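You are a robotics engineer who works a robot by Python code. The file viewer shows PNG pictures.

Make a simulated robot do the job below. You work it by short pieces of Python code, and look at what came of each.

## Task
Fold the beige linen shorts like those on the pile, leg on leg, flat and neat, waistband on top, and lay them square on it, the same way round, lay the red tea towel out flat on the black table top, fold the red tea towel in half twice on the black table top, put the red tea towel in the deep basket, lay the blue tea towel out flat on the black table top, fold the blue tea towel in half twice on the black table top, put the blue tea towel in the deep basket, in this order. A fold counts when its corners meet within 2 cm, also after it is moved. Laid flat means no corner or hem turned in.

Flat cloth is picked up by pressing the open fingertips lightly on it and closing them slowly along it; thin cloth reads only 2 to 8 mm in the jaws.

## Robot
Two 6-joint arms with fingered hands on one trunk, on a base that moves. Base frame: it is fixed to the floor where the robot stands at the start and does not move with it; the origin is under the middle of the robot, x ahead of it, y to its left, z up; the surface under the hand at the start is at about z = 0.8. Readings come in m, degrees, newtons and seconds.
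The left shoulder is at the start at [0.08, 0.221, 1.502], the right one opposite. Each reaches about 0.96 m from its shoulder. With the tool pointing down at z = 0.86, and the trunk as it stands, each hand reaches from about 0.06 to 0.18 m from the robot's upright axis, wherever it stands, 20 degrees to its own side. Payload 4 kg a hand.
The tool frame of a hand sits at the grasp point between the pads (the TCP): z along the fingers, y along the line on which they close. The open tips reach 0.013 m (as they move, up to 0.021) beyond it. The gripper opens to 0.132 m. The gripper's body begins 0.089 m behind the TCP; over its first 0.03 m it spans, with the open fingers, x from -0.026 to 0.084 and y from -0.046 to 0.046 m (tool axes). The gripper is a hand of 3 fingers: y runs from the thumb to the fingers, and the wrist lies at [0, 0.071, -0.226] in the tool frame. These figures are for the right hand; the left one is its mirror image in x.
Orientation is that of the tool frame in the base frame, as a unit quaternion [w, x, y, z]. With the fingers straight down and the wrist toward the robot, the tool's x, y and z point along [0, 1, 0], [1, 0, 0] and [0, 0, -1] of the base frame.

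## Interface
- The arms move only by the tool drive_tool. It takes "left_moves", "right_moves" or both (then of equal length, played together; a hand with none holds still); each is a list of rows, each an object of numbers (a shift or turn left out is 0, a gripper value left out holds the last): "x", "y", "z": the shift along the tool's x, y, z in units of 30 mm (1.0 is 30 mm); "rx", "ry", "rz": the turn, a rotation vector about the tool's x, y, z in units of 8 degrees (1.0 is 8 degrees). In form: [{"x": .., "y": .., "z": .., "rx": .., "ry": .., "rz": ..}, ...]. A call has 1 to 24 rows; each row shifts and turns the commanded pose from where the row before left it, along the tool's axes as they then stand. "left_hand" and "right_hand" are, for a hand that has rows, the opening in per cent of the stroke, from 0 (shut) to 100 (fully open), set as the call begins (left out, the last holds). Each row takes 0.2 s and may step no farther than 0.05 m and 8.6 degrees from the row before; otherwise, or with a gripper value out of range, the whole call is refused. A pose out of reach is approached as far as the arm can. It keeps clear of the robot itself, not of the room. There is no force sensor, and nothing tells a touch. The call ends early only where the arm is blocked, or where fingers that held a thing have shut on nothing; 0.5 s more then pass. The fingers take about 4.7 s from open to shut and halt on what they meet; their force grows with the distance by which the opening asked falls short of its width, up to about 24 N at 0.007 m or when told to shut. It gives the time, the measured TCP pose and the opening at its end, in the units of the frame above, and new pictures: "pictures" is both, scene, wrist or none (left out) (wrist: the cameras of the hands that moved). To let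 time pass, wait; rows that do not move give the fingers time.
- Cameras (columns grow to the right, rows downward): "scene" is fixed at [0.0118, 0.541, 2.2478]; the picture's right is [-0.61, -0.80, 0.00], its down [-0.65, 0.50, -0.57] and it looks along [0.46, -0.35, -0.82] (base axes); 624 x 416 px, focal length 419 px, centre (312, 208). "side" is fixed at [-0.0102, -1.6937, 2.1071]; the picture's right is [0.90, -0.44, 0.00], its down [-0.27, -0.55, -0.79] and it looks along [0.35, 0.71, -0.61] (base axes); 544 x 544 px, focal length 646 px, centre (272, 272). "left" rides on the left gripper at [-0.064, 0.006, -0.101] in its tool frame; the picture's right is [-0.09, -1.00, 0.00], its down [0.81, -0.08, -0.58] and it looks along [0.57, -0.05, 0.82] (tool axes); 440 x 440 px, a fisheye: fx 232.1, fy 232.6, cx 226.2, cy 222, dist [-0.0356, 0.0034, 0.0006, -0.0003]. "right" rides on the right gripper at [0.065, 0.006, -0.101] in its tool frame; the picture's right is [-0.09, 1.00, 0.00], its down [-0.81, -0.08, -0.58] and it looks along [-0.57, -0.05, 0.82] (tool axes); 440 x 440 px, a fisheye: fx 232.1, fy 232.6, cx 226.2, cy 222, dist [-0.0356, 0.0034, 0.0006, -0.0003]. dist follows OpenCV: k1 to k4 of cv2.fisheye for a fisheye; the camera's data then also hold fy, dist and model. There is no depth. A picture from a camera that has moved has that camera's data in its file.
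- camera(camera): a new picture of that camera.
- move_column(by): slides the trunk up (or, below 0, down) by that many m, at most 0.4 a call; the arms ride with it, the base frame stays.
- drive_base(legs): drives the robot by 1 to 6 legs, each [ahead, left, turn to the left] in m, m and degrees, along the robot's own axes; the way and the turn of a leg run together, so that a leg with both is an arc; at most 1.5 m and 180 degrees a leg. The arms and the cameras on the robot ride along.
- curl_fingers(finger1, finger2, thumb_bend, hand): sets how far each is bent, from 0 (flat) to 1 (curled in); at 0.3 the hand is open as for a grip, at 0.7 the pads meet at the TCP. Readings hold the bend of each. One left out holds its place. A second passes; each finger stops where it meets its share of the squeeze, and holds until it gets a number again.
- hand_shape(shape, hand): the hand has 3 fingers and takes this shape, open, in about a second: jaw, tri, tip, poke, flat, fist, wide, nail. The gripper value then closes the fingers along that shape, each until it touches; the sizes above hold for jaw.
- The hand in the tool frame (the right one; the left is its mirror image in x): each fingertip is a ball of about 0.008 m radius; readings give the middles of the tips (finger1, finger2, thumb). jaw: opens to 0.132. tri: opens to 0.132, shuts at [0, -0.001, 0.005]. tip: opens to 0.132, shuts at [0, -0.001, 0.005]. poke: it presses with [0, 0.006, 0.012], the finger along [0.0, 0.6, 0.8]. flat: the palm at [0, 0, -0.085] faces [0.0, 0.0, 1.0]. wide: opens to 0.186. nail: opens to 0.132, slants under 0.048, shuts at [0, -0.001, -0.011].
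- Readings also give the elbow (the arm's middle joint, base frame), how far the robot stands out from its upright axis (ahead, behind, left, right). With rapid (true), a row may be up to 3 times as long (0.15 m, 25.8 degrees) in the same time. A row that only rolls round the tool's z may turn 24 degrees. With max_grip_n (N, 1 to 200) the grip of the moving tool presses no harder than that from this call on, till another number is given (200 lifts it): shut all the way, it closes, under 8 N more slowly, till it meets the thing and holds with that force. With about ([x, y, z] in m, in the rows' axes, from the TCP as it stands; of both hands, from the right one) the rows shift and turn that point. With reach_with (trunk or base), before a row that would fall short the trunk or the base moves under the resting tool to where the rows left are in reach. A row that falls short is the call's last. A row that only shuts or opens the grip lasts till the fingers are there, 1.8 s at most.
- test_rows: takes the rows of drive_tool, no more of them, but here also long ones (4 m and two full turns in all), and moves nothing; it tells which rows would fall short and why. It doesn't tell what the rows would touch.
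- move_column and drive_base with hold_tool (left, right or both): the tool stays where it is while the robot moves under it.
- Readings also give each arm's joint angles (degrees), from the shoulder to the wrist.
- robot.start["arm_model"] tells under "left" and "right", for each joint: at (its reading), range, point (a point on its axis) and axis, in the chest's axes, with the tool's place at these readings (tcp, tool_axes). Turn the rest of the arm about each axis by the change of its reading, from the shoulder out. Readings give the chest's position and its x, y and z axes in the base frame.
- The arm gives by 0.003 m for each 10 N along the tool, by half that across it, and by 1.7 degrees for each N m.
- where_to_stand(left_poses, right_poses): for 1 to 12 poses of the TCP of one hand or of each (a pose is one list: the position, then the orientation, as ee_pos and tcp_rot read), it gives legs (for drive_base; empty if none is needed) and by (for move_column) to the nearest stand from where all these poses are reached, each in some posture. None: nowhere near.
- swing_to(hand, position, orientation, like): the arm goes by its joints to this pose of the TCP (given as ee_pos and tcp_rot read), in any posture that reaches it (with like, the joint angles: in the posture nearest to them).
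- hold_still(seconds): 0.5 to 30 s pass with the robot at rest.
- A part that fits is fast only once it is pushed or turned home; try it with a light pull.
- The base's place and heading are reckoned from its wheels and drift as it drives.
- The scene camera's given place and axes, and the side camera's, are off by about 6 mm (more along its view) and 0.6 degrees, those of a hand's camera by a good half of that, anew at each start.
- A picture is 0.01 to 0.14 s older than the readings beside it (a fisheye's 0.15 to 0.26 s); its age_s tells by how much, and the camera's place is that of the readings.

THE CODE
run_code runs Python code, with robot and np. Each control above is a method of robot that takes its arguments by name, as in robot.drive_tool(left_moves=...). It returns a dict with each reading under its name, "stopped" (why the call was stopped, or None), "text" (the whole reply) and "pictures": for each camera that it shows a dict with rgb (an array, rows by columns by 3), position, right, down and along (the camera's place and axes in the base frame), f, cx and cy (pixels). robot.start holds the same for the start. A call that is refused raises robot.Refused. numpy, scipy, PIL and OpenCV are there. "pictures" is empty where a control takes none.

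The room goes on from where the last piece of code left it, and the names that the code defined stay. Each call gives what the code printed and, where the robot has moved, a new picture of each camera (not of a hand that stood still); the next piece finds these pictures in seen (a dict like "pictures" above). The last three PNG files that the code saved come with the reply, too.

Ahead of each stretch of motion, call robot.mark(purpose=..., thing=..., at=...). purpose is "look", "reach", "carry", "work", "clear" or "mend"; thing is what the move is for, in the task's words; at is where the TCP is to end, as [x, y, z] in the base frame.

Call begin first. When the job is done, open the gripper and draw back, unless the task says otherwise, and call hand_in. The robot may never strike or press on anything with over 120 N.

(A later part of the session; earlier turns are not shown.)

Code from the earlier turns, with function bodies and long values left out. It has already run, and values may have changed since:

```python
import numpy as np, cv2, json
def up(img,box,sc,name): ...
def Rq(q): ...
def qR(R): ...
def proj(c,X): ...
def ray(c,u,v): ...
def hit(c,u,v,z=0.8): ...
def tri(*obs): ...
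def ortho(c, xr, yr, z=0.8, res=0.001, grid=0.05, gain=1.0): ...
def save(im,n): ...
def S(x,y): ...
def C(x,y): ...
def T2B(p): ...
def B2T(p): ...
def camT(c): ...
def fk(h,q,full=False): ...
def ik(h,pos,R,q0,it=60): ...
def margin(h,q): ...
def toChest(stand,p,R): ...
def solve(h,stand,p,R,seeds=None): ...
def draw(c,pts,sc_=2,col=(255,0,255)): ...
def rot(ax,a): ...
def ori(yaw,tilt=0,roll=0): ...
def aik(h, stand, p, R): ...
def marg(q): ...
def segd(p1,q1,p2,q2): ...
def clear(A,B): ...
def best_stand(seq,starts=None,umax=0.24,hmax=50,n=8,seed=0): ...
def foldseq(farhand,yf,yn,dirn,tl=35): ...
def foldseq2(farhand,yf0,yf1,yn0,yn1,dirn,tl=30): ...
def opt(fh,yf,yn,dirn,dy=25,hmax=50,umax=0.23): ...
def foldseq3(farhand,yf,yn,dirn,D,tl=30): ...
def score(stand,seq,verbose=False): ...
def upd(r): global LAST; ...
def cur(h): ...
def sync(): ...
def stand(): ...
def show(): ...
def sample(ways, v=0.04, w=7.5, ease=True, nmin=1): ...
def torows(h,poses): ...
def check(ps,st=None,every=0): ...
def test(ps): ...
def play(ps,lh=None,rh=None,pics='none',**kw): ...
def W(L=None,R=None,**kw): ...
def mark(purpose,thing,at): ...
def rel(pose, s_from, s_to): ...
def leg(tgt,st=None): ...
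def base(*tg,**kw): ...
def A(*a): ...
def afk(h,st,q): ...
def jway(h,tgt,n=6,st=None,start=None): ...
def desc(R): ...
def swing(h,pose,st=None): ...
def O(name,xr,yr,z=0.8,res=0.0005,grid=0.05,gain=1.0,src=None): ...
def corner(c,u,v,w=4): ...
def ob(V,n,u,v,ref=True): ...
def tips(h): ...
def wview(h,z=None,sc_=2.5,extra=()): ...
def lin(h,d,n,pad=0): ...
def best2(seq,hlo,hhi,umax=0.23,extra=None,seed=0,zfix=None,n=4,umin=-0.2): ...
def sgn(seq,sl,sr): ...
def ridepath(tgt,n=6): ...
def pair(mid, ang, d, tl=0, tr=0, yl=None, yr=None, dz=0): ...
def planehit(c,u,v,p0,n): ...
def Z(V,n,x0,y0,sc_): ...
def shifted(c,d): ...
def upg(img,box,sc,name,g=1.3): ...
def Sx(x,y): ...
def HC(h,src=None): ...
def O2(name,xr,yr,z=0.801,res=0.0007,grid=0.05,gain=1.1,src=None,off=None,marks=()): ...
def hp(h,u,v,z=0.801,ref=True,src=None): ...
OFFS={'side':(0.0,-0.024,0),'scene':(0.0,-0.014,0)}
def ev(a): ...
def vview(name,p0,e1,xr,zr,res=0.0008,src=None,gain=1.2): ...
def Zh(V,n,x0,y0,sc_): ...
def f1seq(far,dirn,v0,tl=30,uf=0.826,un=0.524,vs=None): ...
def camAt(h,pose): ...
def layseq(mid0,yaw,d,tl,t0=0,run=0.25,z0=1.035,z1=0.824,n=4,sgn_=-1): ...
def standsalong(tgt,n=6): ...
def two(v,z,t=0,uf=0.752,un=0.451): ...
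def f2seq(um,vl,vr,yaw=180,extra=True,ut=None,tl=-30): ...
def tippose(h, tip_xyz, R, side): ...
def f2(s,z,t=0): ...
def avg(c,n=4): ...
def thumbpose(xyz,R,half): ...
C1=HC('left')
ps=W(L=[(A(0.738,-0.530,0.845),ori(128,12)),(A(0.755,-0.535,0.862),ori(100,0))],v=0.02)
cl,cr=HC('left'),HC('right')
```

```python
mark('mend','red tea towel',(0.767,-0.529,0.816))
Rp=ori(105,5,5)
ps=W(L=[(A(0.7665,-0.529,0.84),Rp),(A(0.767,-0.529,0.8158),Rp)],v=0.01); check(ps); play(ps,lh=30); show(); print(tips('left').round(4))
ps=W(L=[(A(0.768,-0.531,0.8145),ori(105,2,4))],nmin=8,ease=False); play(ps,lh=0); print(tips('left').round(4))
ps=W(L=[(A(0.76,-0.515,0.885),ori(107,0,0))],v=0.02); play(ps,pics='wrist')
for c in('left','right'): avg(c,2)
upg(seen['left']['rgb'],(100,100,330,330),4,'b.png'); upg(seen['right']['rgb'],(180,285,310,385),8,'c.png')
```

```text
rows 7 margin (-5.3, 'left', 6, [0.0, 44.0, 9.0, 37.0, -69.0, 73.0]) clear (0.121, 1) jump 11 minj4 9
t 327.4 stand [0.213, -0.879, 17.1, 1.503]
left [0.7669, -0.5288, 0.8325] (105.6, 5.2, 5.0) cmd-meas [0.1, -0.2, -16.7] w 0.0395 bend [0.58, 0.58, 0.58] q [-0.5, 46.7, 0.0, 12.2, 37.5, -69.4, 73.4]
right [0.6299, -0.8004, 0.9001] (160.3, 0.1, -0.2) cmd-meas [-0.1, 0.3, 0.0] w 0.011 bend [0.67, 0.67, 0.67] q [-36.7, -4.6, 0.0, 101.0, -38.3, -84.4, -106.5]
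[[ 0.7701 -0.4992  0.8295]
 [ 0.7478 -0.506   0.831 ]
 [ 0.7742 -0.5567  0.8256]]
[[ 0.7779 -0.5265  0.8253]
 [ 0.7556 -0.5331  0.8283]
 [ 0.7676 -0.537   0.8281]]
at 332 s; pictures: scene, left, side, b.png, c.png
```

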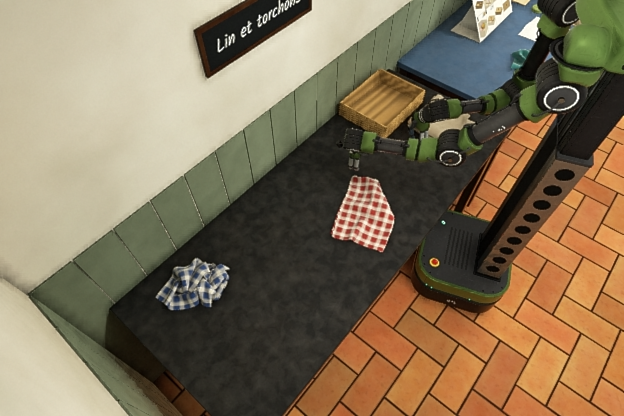

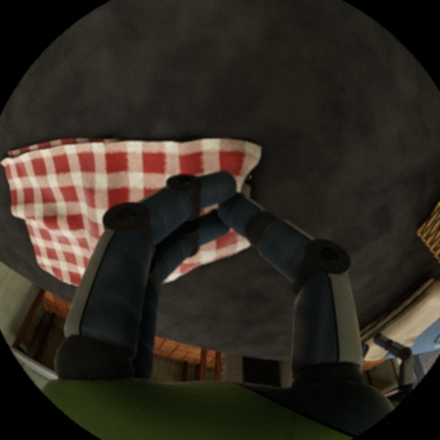

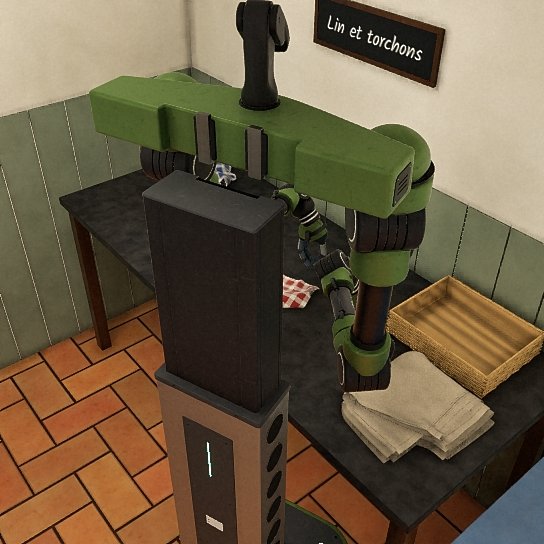

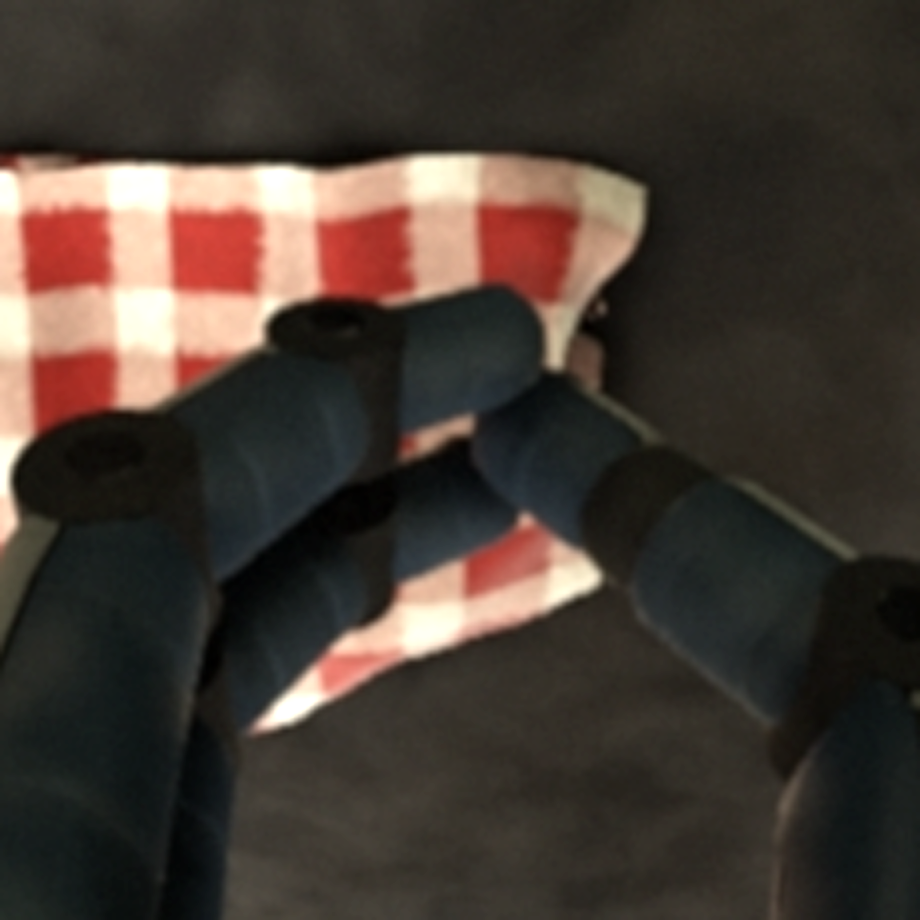

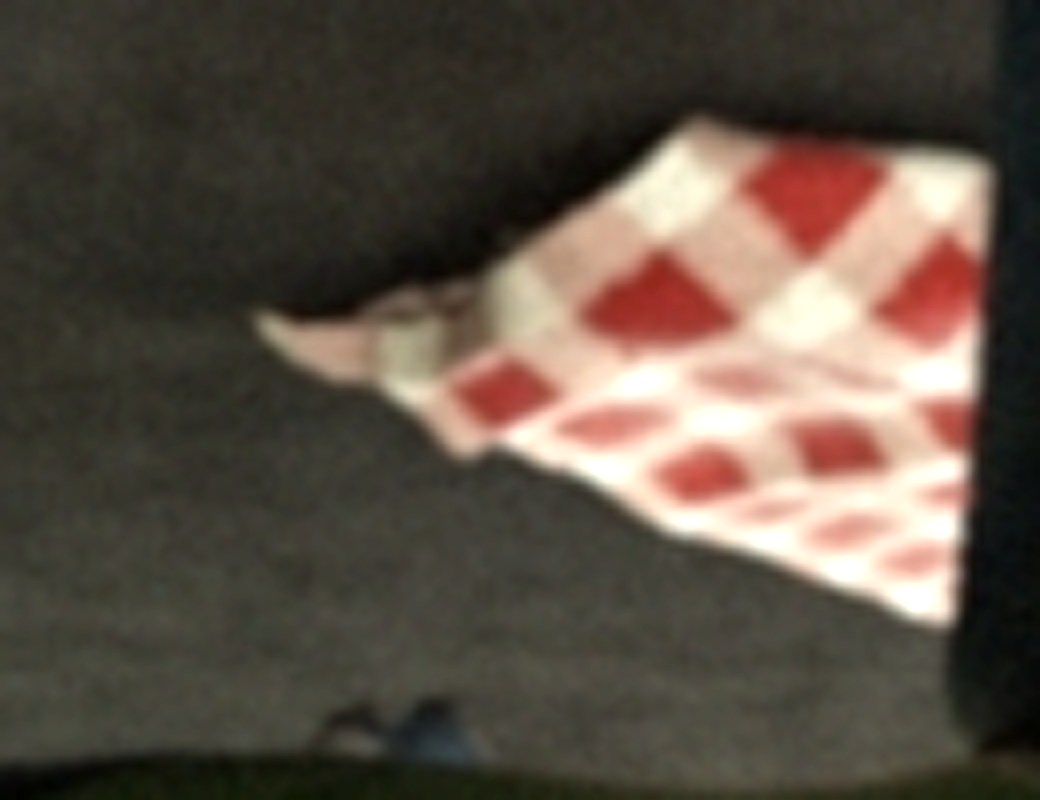

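```python
sync()
def go(ps,mm=5,cc=0.02,**kw):
    m=check(ps)
    if m[0]<mm or m[1]<cc: raise RuntimeError('path not OK %s'%(m,))
    return play(ps,**kw)
for yw,t,r_ in((105,5,0),(112,4,0),(112,4,-3),(118,4,0),(112,4,3)):
    print(yw,t,r_,aik('left',stand(),A(0.768,-0.529,0.8145),ori(yw,t,r_))[0].round(0), aik('left',stand()[:3]+(1.46,),A(0.768,-0.529,0.8145),ori(yw,t,r_))[0].round(0))
```

```text
105 5 0 [  0.  39.  24.  38. -69.  72.] [  0.  31.  45.  35. -80.  80.]
112 4 0 [  0.  36.  29.  39. -67.  78.] [  0.  30.  48.  37. -77.  86.]
112 4 -3 [  0.  31.  37.  39. -68.  78.] [  0.  27.  52.  37. -76.  85.]
118 4 0 [  0.  33.  33.  39. -65.  84.] [  0.  28.  50.  37. -74.  92.]
112 4 3 [  1.  44.  13.  41. -64.  75.] [  1.  33.  42.  37. -78.  87.]
at 332 s; pictures: none, as the robot has not moved
```

```python
Rp=ori(113,6,-1)
ps=W(L=[(A(0.7655,-0.527,0.85),Rp),(A(0.7668,-0.5285,0.8162),Rp)],v=0.011); go(ps,lh=30); show(); print(tips('left').round(4))
ps=W(L=[(A(0.768,-0.531,0.8142),ori(113,4,-1))],nmin=8,ease=False); go(ps,lh=0); print(tips('left').round(4))
ps=W(L=[(A(0.755,-0.51,0.885),ori(115,0,0))],v=0.02); go(ps,pics='wrist')
for c in('left','right'): avg(c,2)
upg(seen['left']['rgb'],(100,100,330,330),4,'b.png'); upg(seen['right']['rgb'],(180,285,310,385),8,'c.png')
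```

```text
rows 10 margin (20.9, 'left', 9, [-0.0, 33.0, 35.0, 36.0, -68.0, 82.0]) clear (0.11, 5) jump 4 minj4 35
t 334.0 stand [0.213, -0.879, 17.1, 1.502]
left [0.7669, -0.5288, 0.8171] (112.7, 5.8, -1.1) cmd-meas [-0.1, 0.3, -0.9] w 0.0398 bend [0.58, 0.58, 0.58] q [-0.8, 33.3, 0.0, 35.3, 36.9, -68.0, 81.8]
right [0.6295, -0.8005, 0.9003] (160.3, 0.1, -0.2) cmd-meas [0.4, 0.2, -0.2] w 0.011 bend [0.67, 0.67, 0.67] q [-36.7, -4.5, 0.0, 101.1, -38.2, -84.5, -106.5]
[[ 0.767  -0.4984  0.8161]
 [ 0.745  -0.5065  0.8149]
 [ 0.7776 -0.5552  0.8101]]
rows 8 margin (19.1, 'left', 7, [0.0, 34.0, 33.0, 39.0, -67.0, 80.0]) clear (0.112, 0) jump 0 minj4 33
[[ 0.7791 -0.5209  0.8104]
 [ 0.7539 -0.5263  0.8094]
 [ 0.7727 -0.5388  0.8099]]
rows 6 margin (23.2, 'left', 0, [1.0, 32.0, 37.0, 39.0, -70.0, 81.0]) clear (0.116, 0) jump 7 minj4 37
at 338 s; pictures: scene, left, side, b.png, c.png
```

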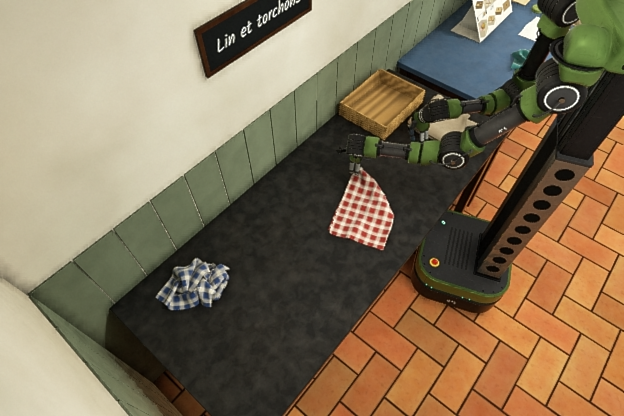

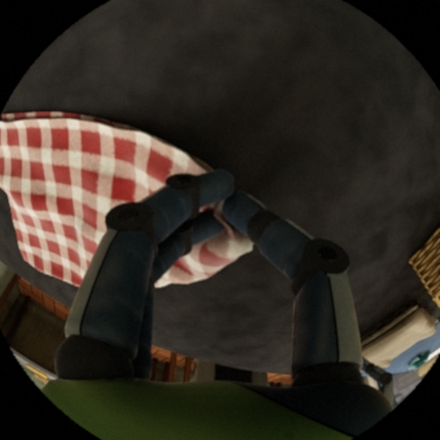

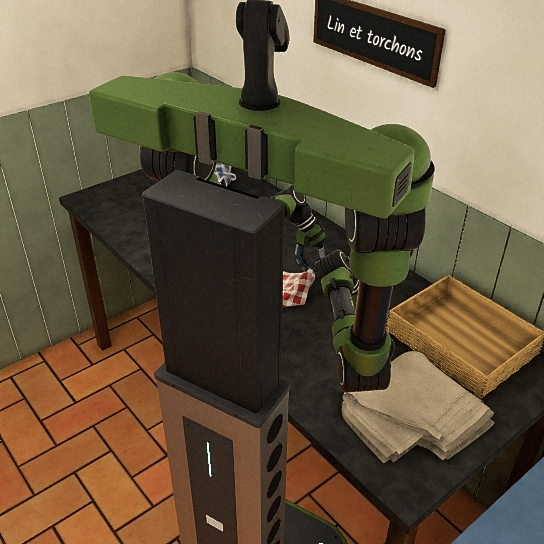

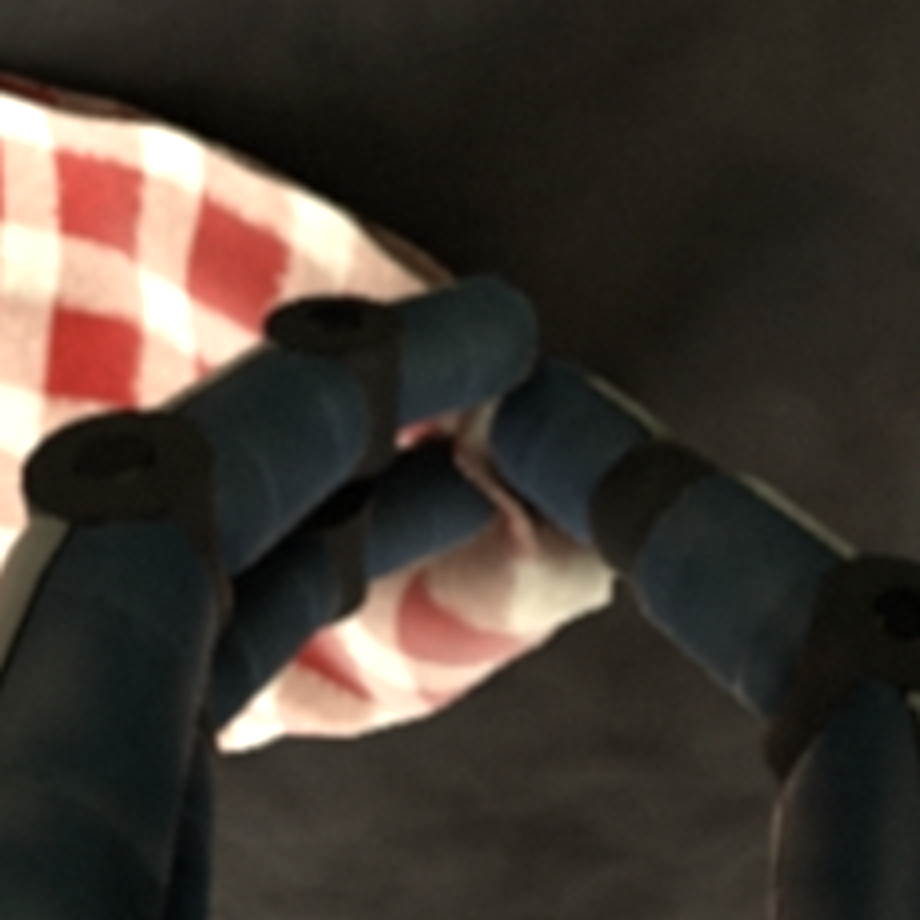

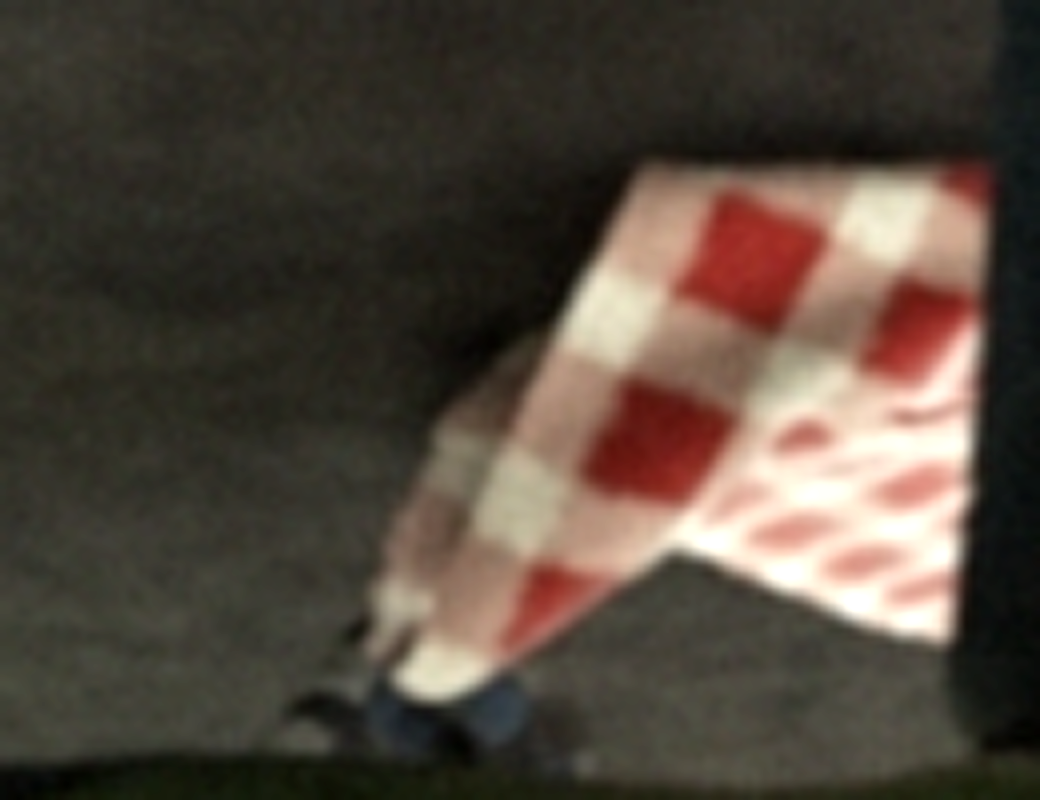

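```python
import inspect
for c in ['scene','side','left','right']:
    avg(c,3)
print(stand()); show()
from PIL import Image
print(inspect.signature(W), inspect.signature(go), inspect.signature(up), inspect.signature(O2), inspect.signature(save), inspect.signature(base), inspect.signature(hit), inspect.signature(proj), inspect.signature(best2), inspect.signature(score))
a=Image.fromarray(seen['left']['rgb']).resize((880,880),Image.LANCZOS); a.save('l.png')
a=Image.fromarray(seen['right']['rgb']).resize((880,880),Image.LANCZOS); a.save('r.png')
a=Image.fromarray(seen['scene']['rgb']).resize((1248,832),Image.LANCZOS); a.save('s.png')
```

```text
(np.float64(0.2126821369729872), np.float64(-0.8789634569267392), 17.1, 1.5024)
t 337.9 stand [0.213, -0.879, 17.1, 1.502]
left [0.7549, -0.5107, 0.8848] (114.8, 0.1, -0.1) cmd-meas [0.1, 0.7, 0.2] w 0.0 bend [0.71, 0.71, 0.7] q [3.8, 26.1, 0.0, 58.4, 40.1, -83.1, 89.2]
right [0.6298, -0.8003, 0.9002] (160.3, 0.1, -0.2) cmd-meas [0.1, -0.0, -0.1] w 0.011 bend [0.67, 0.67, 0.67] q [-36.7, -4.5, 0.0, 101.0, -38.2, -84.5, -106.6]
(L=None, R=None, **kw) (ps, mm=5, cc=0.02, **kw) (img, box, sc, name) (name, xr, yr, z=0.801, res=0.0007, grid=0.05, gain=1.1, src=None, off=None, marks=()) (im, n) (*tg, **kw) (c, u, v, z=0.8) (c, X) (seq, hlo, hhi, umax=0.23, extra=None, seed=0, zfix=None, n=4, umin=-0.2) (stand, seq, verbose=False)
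at 338 s; pictures: l.png, r.png, s.png
```

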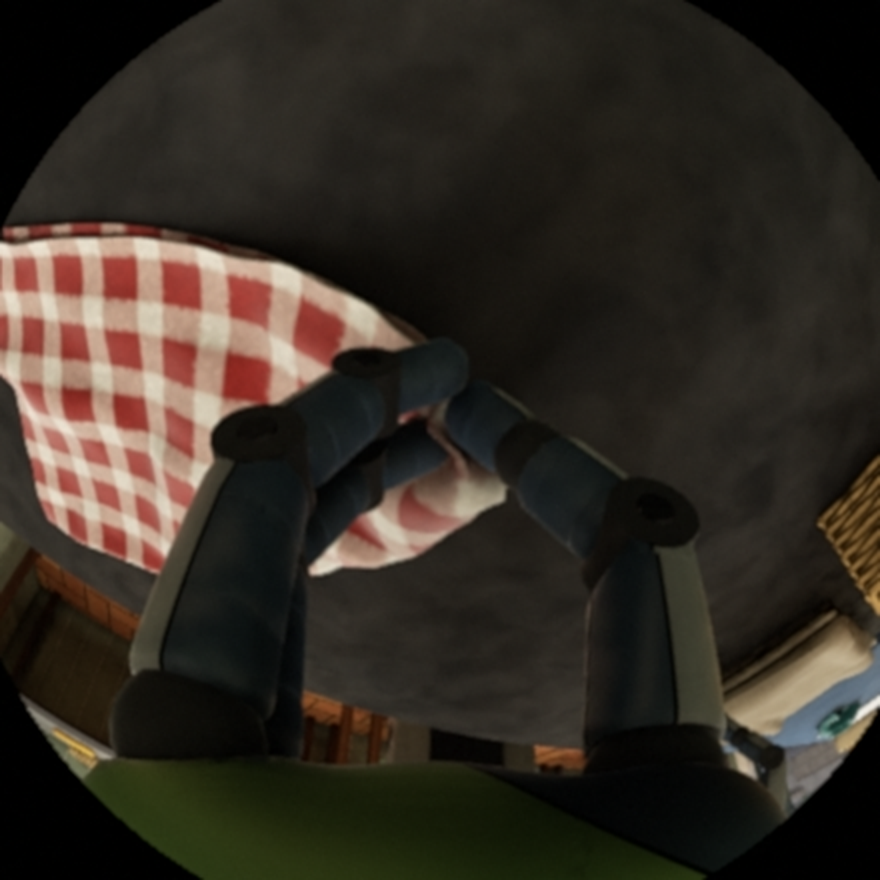

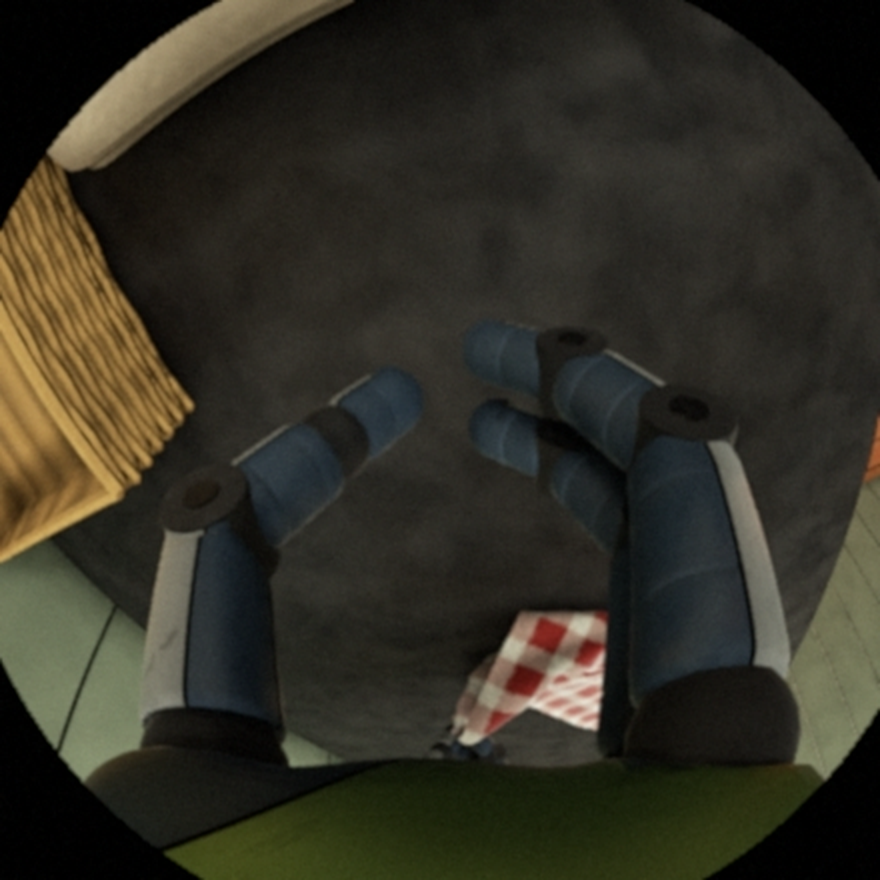

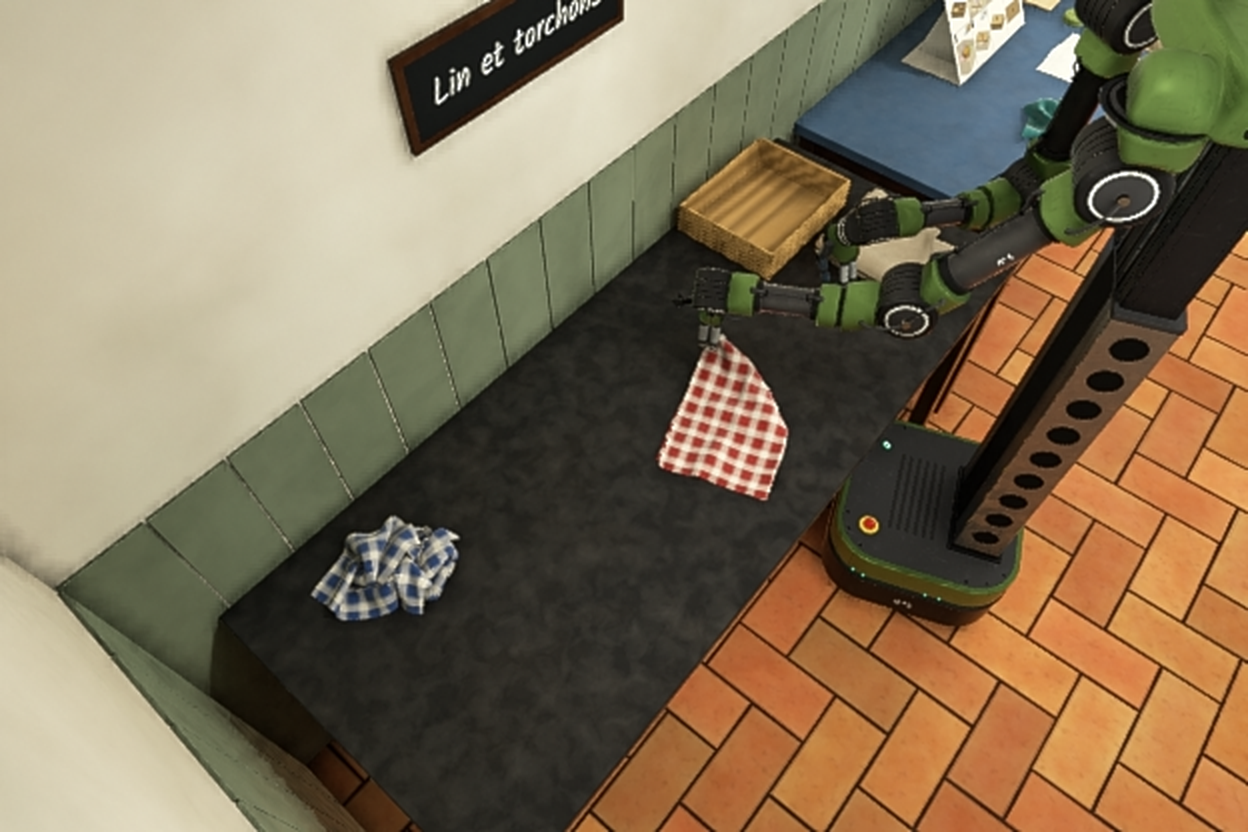

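```python
Image.fromarray(seen['side']['rgb']).resize((1088,1088),Image.LANCZOS).save('sd.png')
up(seen['right']['rgb'],(200,290,320,400),8,'r.png')
up(seen['scene']['rgb'],(315,150,410,260),8,'s.png')
```

```text
at 338 s; pictures: sd.png, r.png, s.png
```

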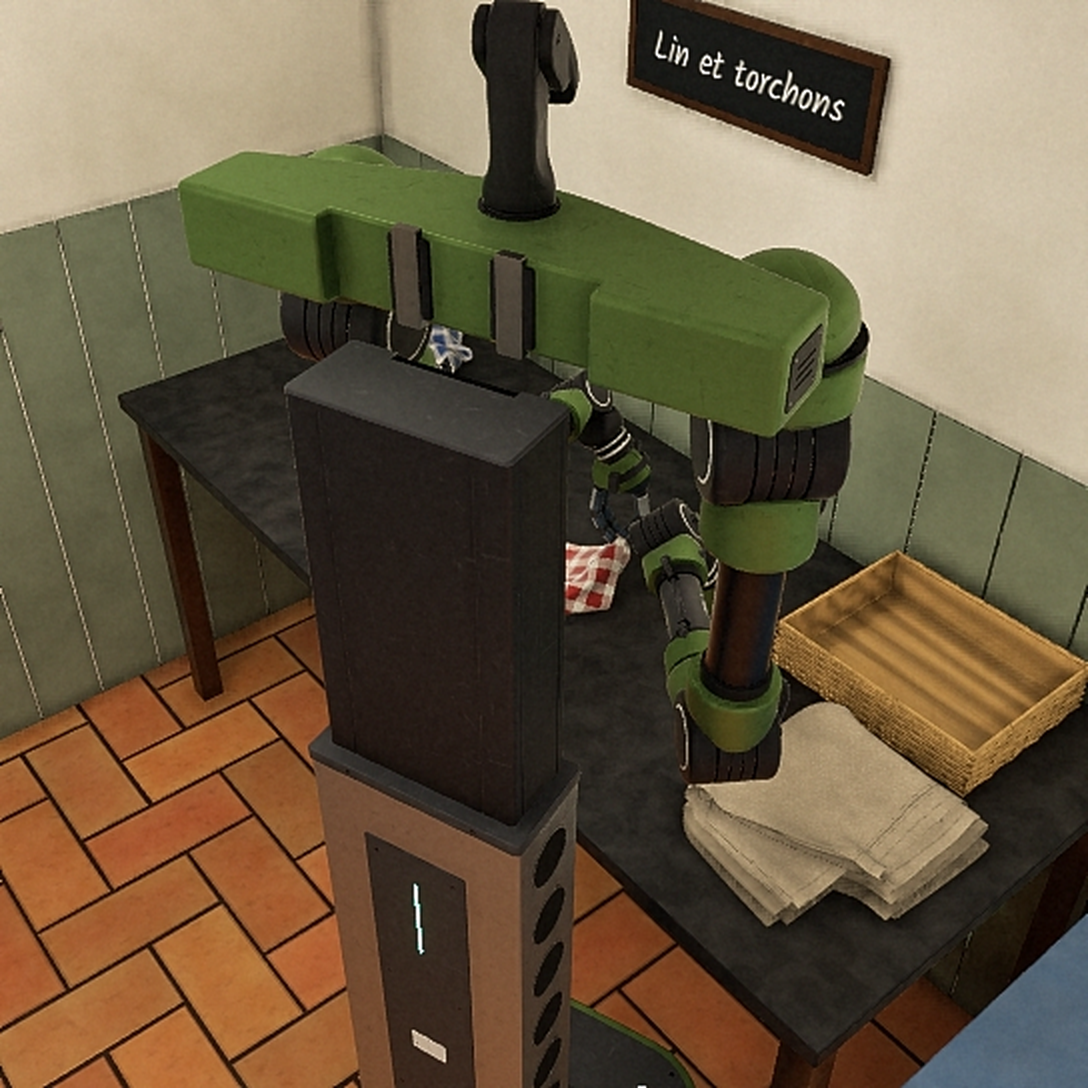

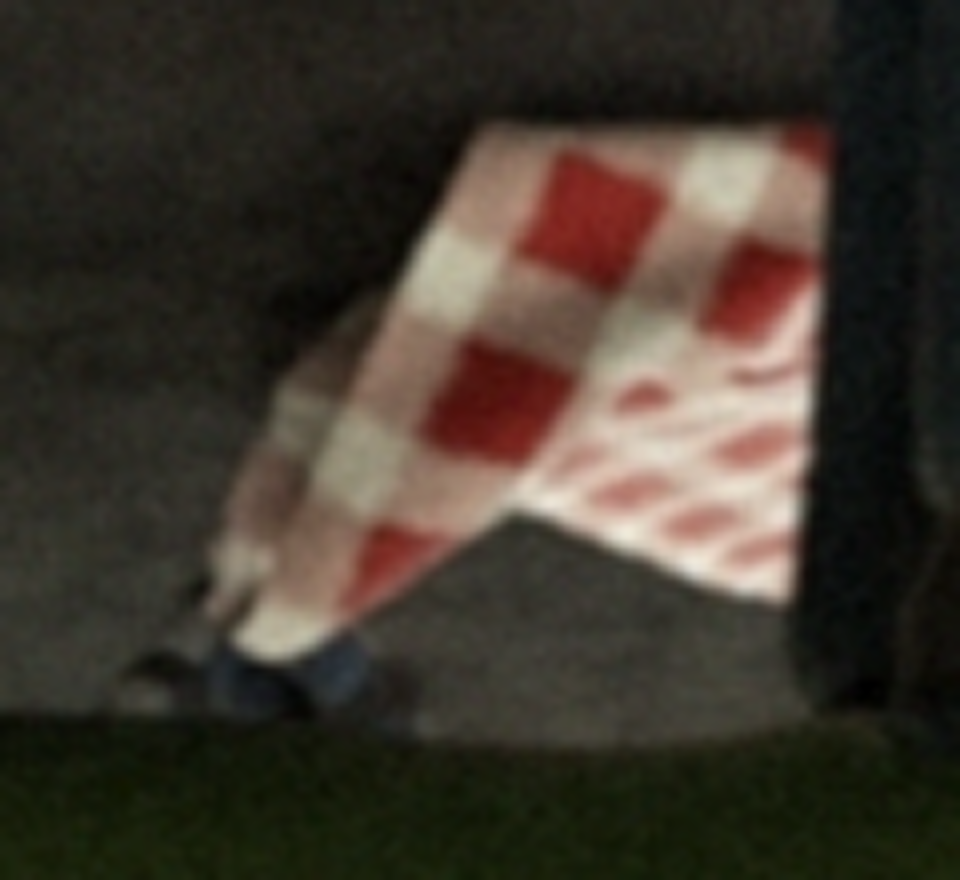

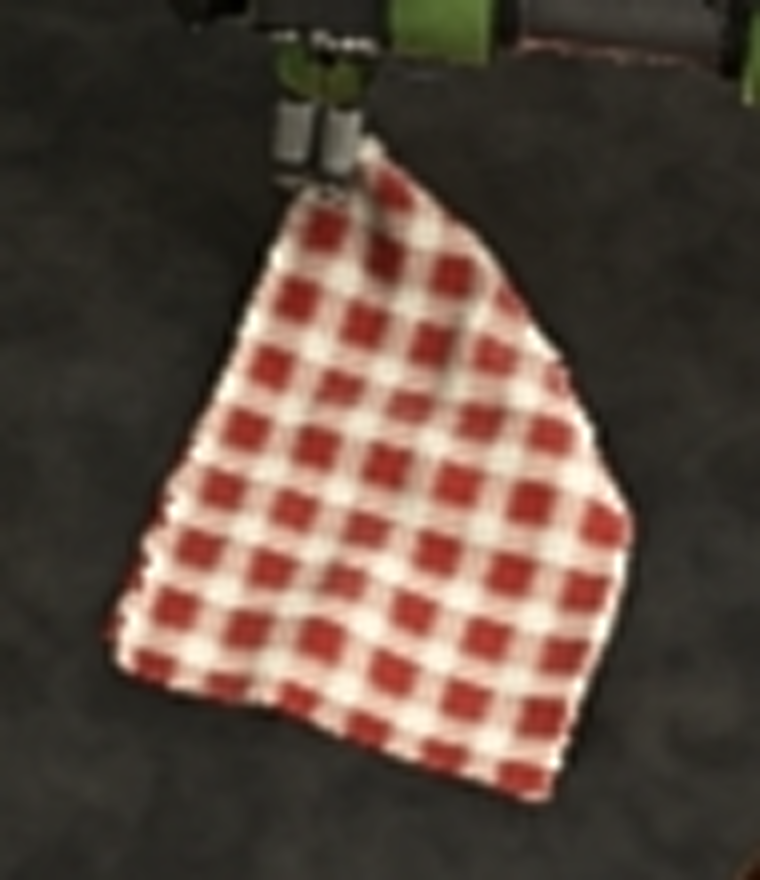

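```python
ps=W(L=[(A(0.75,-0.46,1.02),ori(130,-10)),(A(0.74,-0.43,1.20),ori(150,-35))],v=0.025)
print(check(ps,every=4))
mark('mend','red tea towel',A(0.74,-0.43,1.20))
go(ps)
upd(robot.hold_still(seconds=0.6))
for c in ['scene','side','left','right']: avg(c,3)
show()
up(seen['scene']['rgb'],(290,90,430,270),6,'s.png')
up(seen['left']['rgb'],(0,0,440,440),2,'l.png')
up(seen['right']['rgb'],(0,0,440,440),2,'r.png')
```

```text
0 {'left': [5.0, 25.0, 60.0, 41.0, -84.0, 90.0]} 0.136
4 {'left': [12.0, 23.0, 77.0, 47.0, -91.0, 103.0]} 0.157
8 {'left': [18.0, 22.0, 91.0, 56.0, -91.0, 115.0]} 0.176
12 {'left': [23.0, 21.0, 103.0, 65.0, -87.0, 127.0]} 0.192
14 {'left': [24.0, 21.0, 106.0, 66.0, -85.0, 131.0]} 0.195
rows 15 margin (22.4, 'left', 6, [14.0, 23.0, 84.0, 50.0, -93.0, 109.0]) clear (0.136, 0) jump 5 minj4 60
(22.4, 0.136, np.float64(4.513443015276103))
rows 15 margin (22.4, 'left', 6, [14.0, 23.0, 84.0, 50.0, -93.0, 109.0]) clear (0.136, 0) jump 5 minj4 60
t 342.8 stand [0.213, -0.879, 17.1, 1.502]
left [0.7393, -0.4304, 1.1997] (150.0, -35.2, 0.1) cmd-meas [0.7, 0.4, 0.3] w 0.0 bend [0.71, 0.71, 0.7] q [23.5, 21.1, 0.0, 106.4, 66.6, -84.5, 131.2]
right [0.6298, -0.7999, 0.9002] (160.3, 0.1, -0.2) cmd-meas [0.1, -0.3, -0.1] w 0.011 bend [0.67, 0.67, 0.67] q [-36.7, -4.5, 0.0, 101.0, -38.2, -84.5, -106.6]
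at 344 s; pictures: scene, left, side, s.png, l.png, r.png
```

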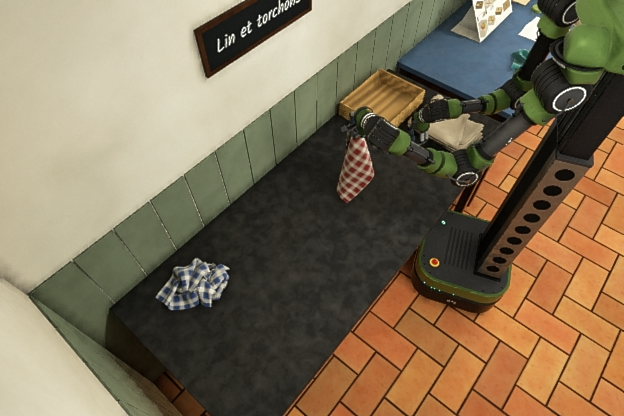

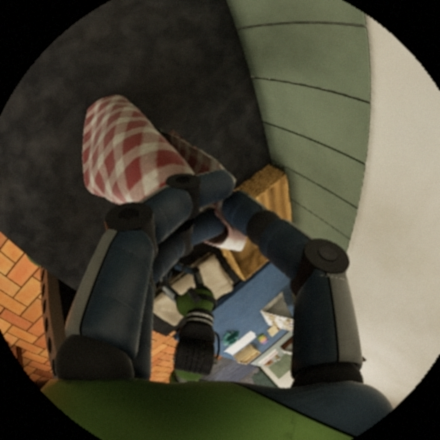

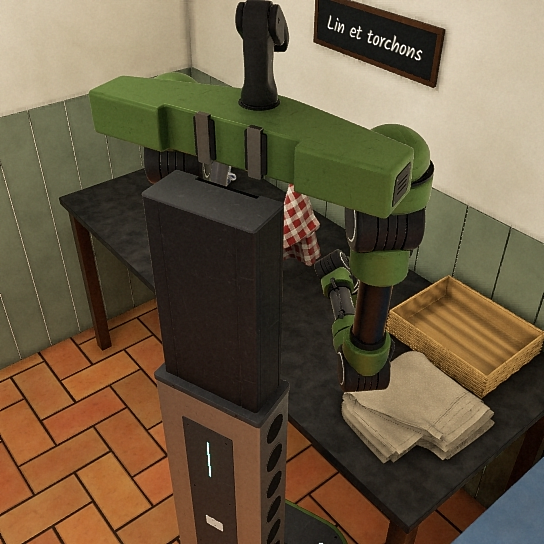

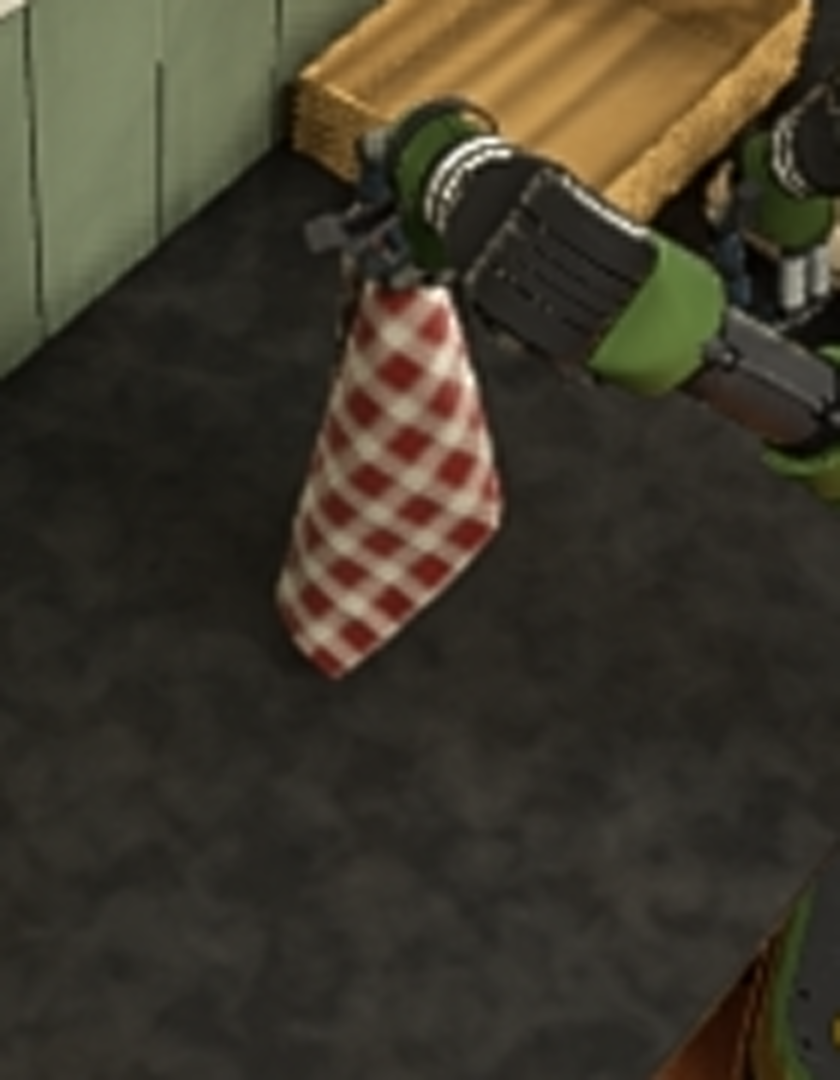

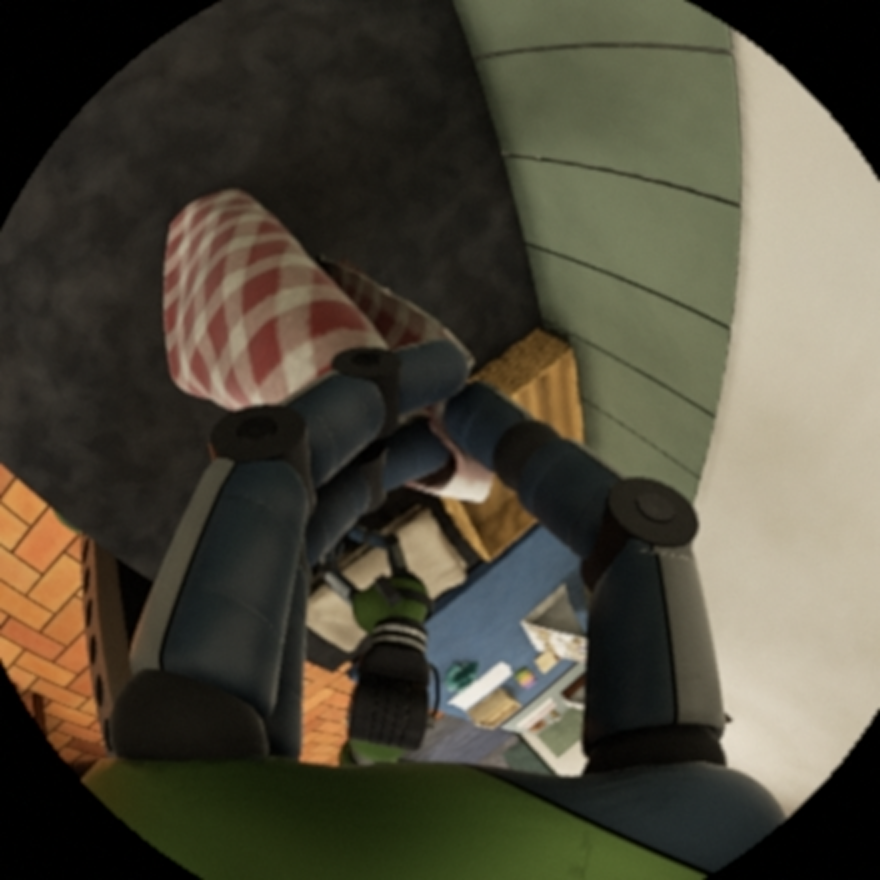

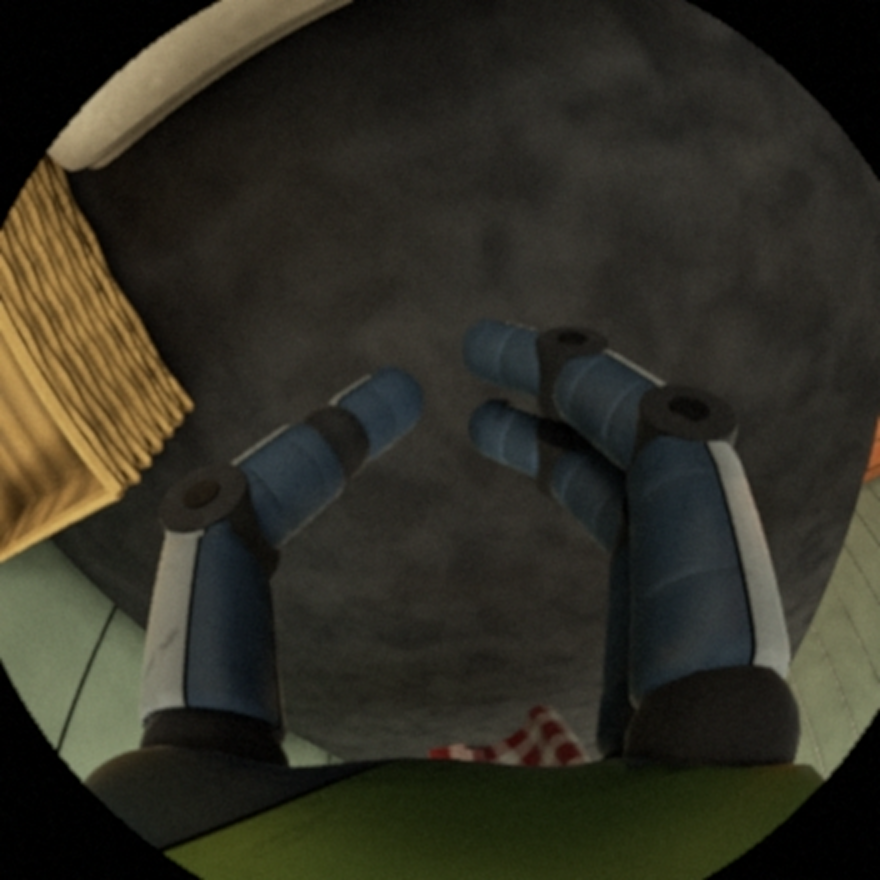

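```python
avg('side',6)
up(seen['side']['rgb'],(265,170,345,280),10,'sd.png')
up(np.clip(seen['left']['rgb']*1.6,0,255).astype(np.uint8),(70,80,270,270),5,'l.png')
up(np.clip(seen['right']['rgb']*1.6,0,255).astype(np.uint8),(200,330,320,400),8,'r.png')
```

```text
at 345 s; pictures: sd.png, l.png, r.png
```

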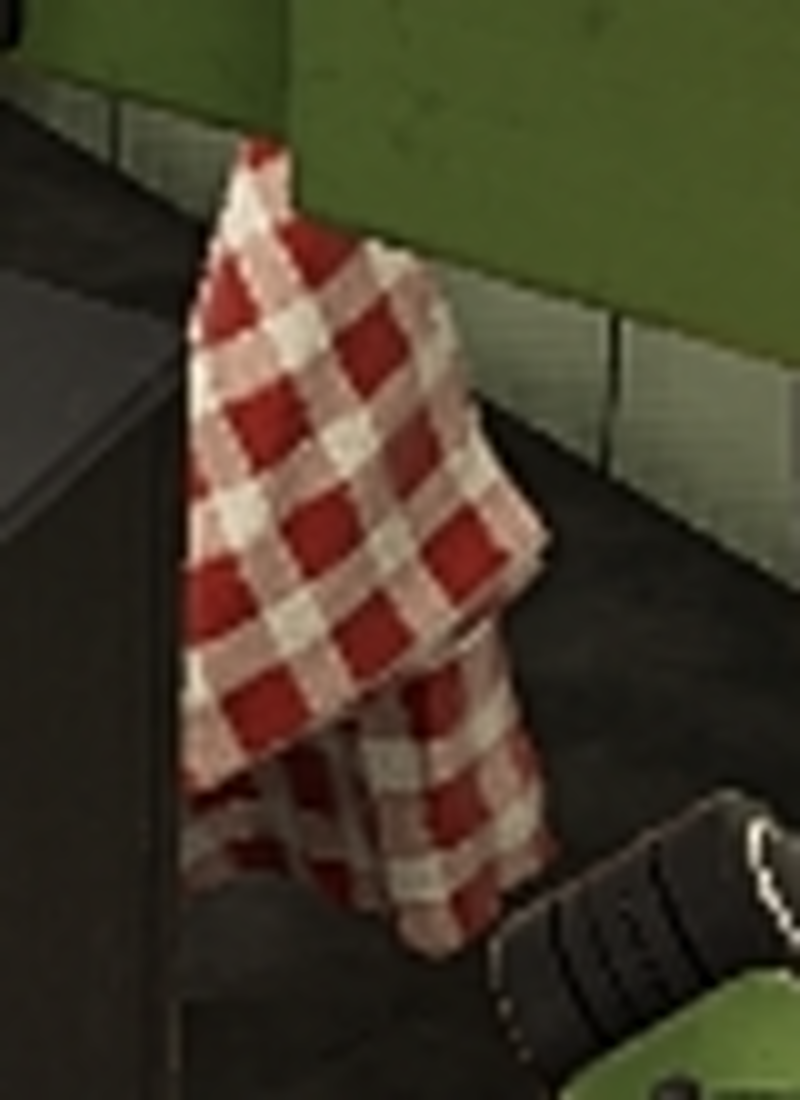

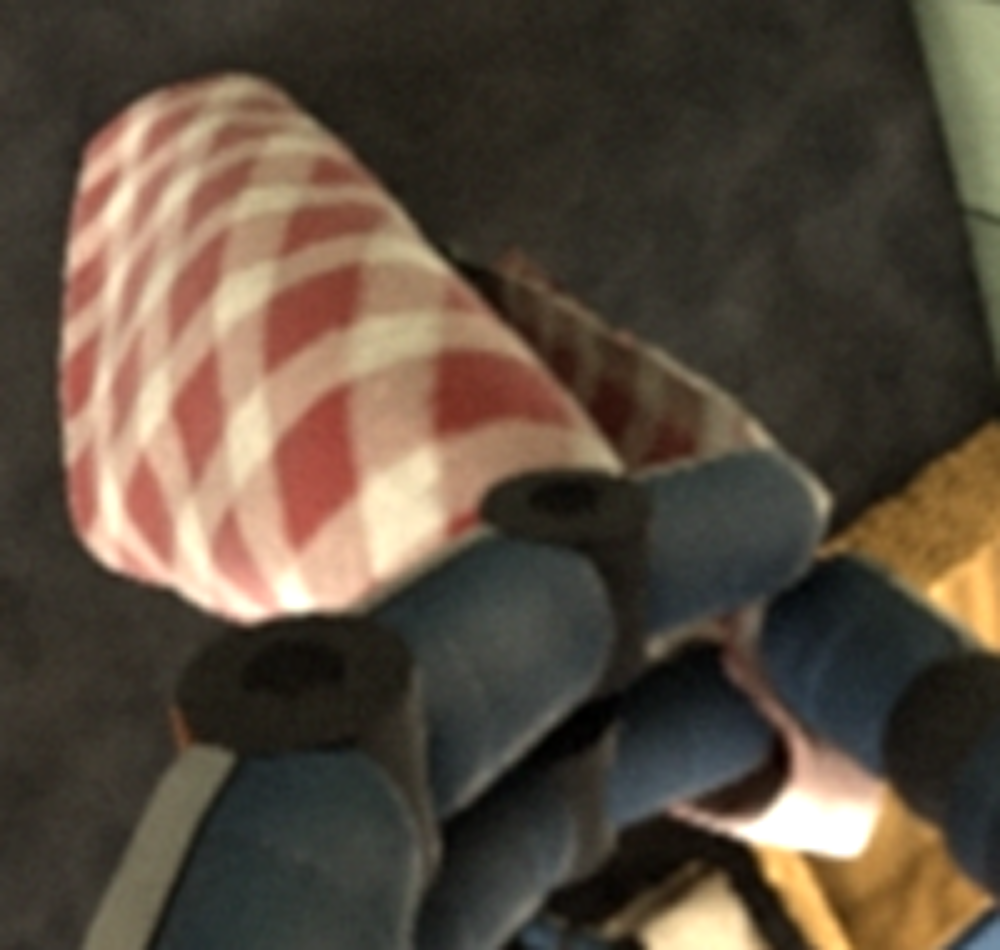

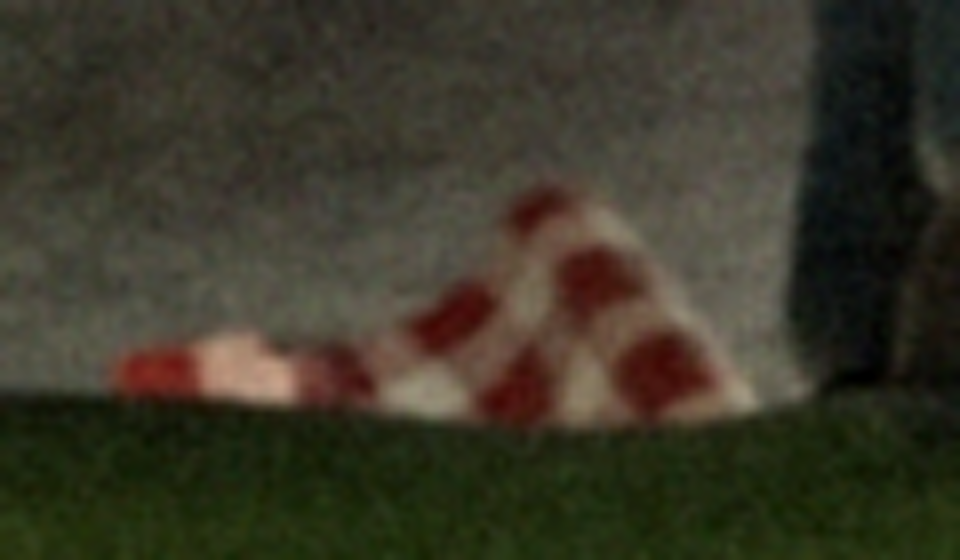

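```python
cs=shifted(camT(seen['side']),OFFS['side']); cl=HC('left'); cr=HC('right'); cc=shifted(camT(seen['scene']),OFFS['scene'])
print('tcp in side',proj(cs,cur('left')[0]),'scene',proj(cc,cur('left')[0]))
for nm,a,b in [('cornerR',(236,180),(320.5,256)),('cornerR/low',(236,180),(309,265.5)),('left tip',(173,131),(320.5,256)),('left tip/low',(173,131),(309,265.5))]:
    print(nm,tri((cl,*a),(cs,*b)))
for z in(0.85,0.88,0.91,0.95,1.0):
    print(z,hit(cl,236,180,z).round(3),hit(cl,173,131,z).round(3),hit(cs,320.5,256,z).round(3),hit(cs,309,265.5,z).round(3),hit(cs,320,224,z).round(3))
print(tri((cr,214,376.5),(cs,320.5,256)),tri((cr,230,372),(cs,309,265.5)), tri((cr,268,353),(cc,346,203)))
```

```text
tcp in side [302.94104869 169.05631213] scene [354.65052981 125.17571493]
cornerR (array([ 0.77063675, -0.56042076,  0.99892603]), [0.0657, 0.0657])
cornerR/low (array([ 0.75128443, -0.55625006,  0.98832974]), [0.0881, 0.0881])
left tip (array([ 0.790368  , -0.4946433 ,  0.90961582]), [0.0183, 0.0183])
left tip/low (array([ 0.77365339, -0.49076465,  0.89019856]), [0.0411, 0.0411])
0.85 [ 0.904 -0.75   0.85 ] [ 0.822 -0.531  0.85 ] [ 0.826 -0.435  0.85 ] [ 0.762 -0.45   0.85 ] [ 0.954 -0.292  0.85 ]
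0.88 [ 0.891 -0.722  0.88 ] [ 0.814 -0.518  0.88 ] [ 0.797 -0.465  0.88 ] [ 0.734 -0.48   0.88 ] [ 0.922 -0.325  0.88 ]
0.91 [ 0.878 -0.693  0.91 ] [ 0.807 -0.505  0.91 ] [ 0.768 -0.494  0.91 ] [ 0.707 -0.509  0.91 ] [ 0.89  -0.358  0.91 ]
0.95 [ 0.86  -0.655  0.95 ] [ 0.797 -0.488  0.95 ] [ 0.73  -0.534  0.95 ] [ 0.671 -0.548  0.95 ] [ 0.847 -0.402  0.95 ]
1.0 [ 0.839 -0.608  1.   ] [ 0.785 -0.466  1.   ] [ 0.682 -0.583  1.   ] [ 0.625 -0.596  1.   ] [ 0.794 -0.457  1.   ]
(array([ 0.8077195 , -0.45958284,  0.87608258]), [0.0054, 0.0054]) (array([ 0.76673803, -0.46003329,  0.8654125 ]), [0.0145, 0.0145]) (array([ 0.71580438, -0.38141975,  0.81260044]), [0.0097, 0.0097])
at 345 s; pictures: none, as the robot has not moved
```

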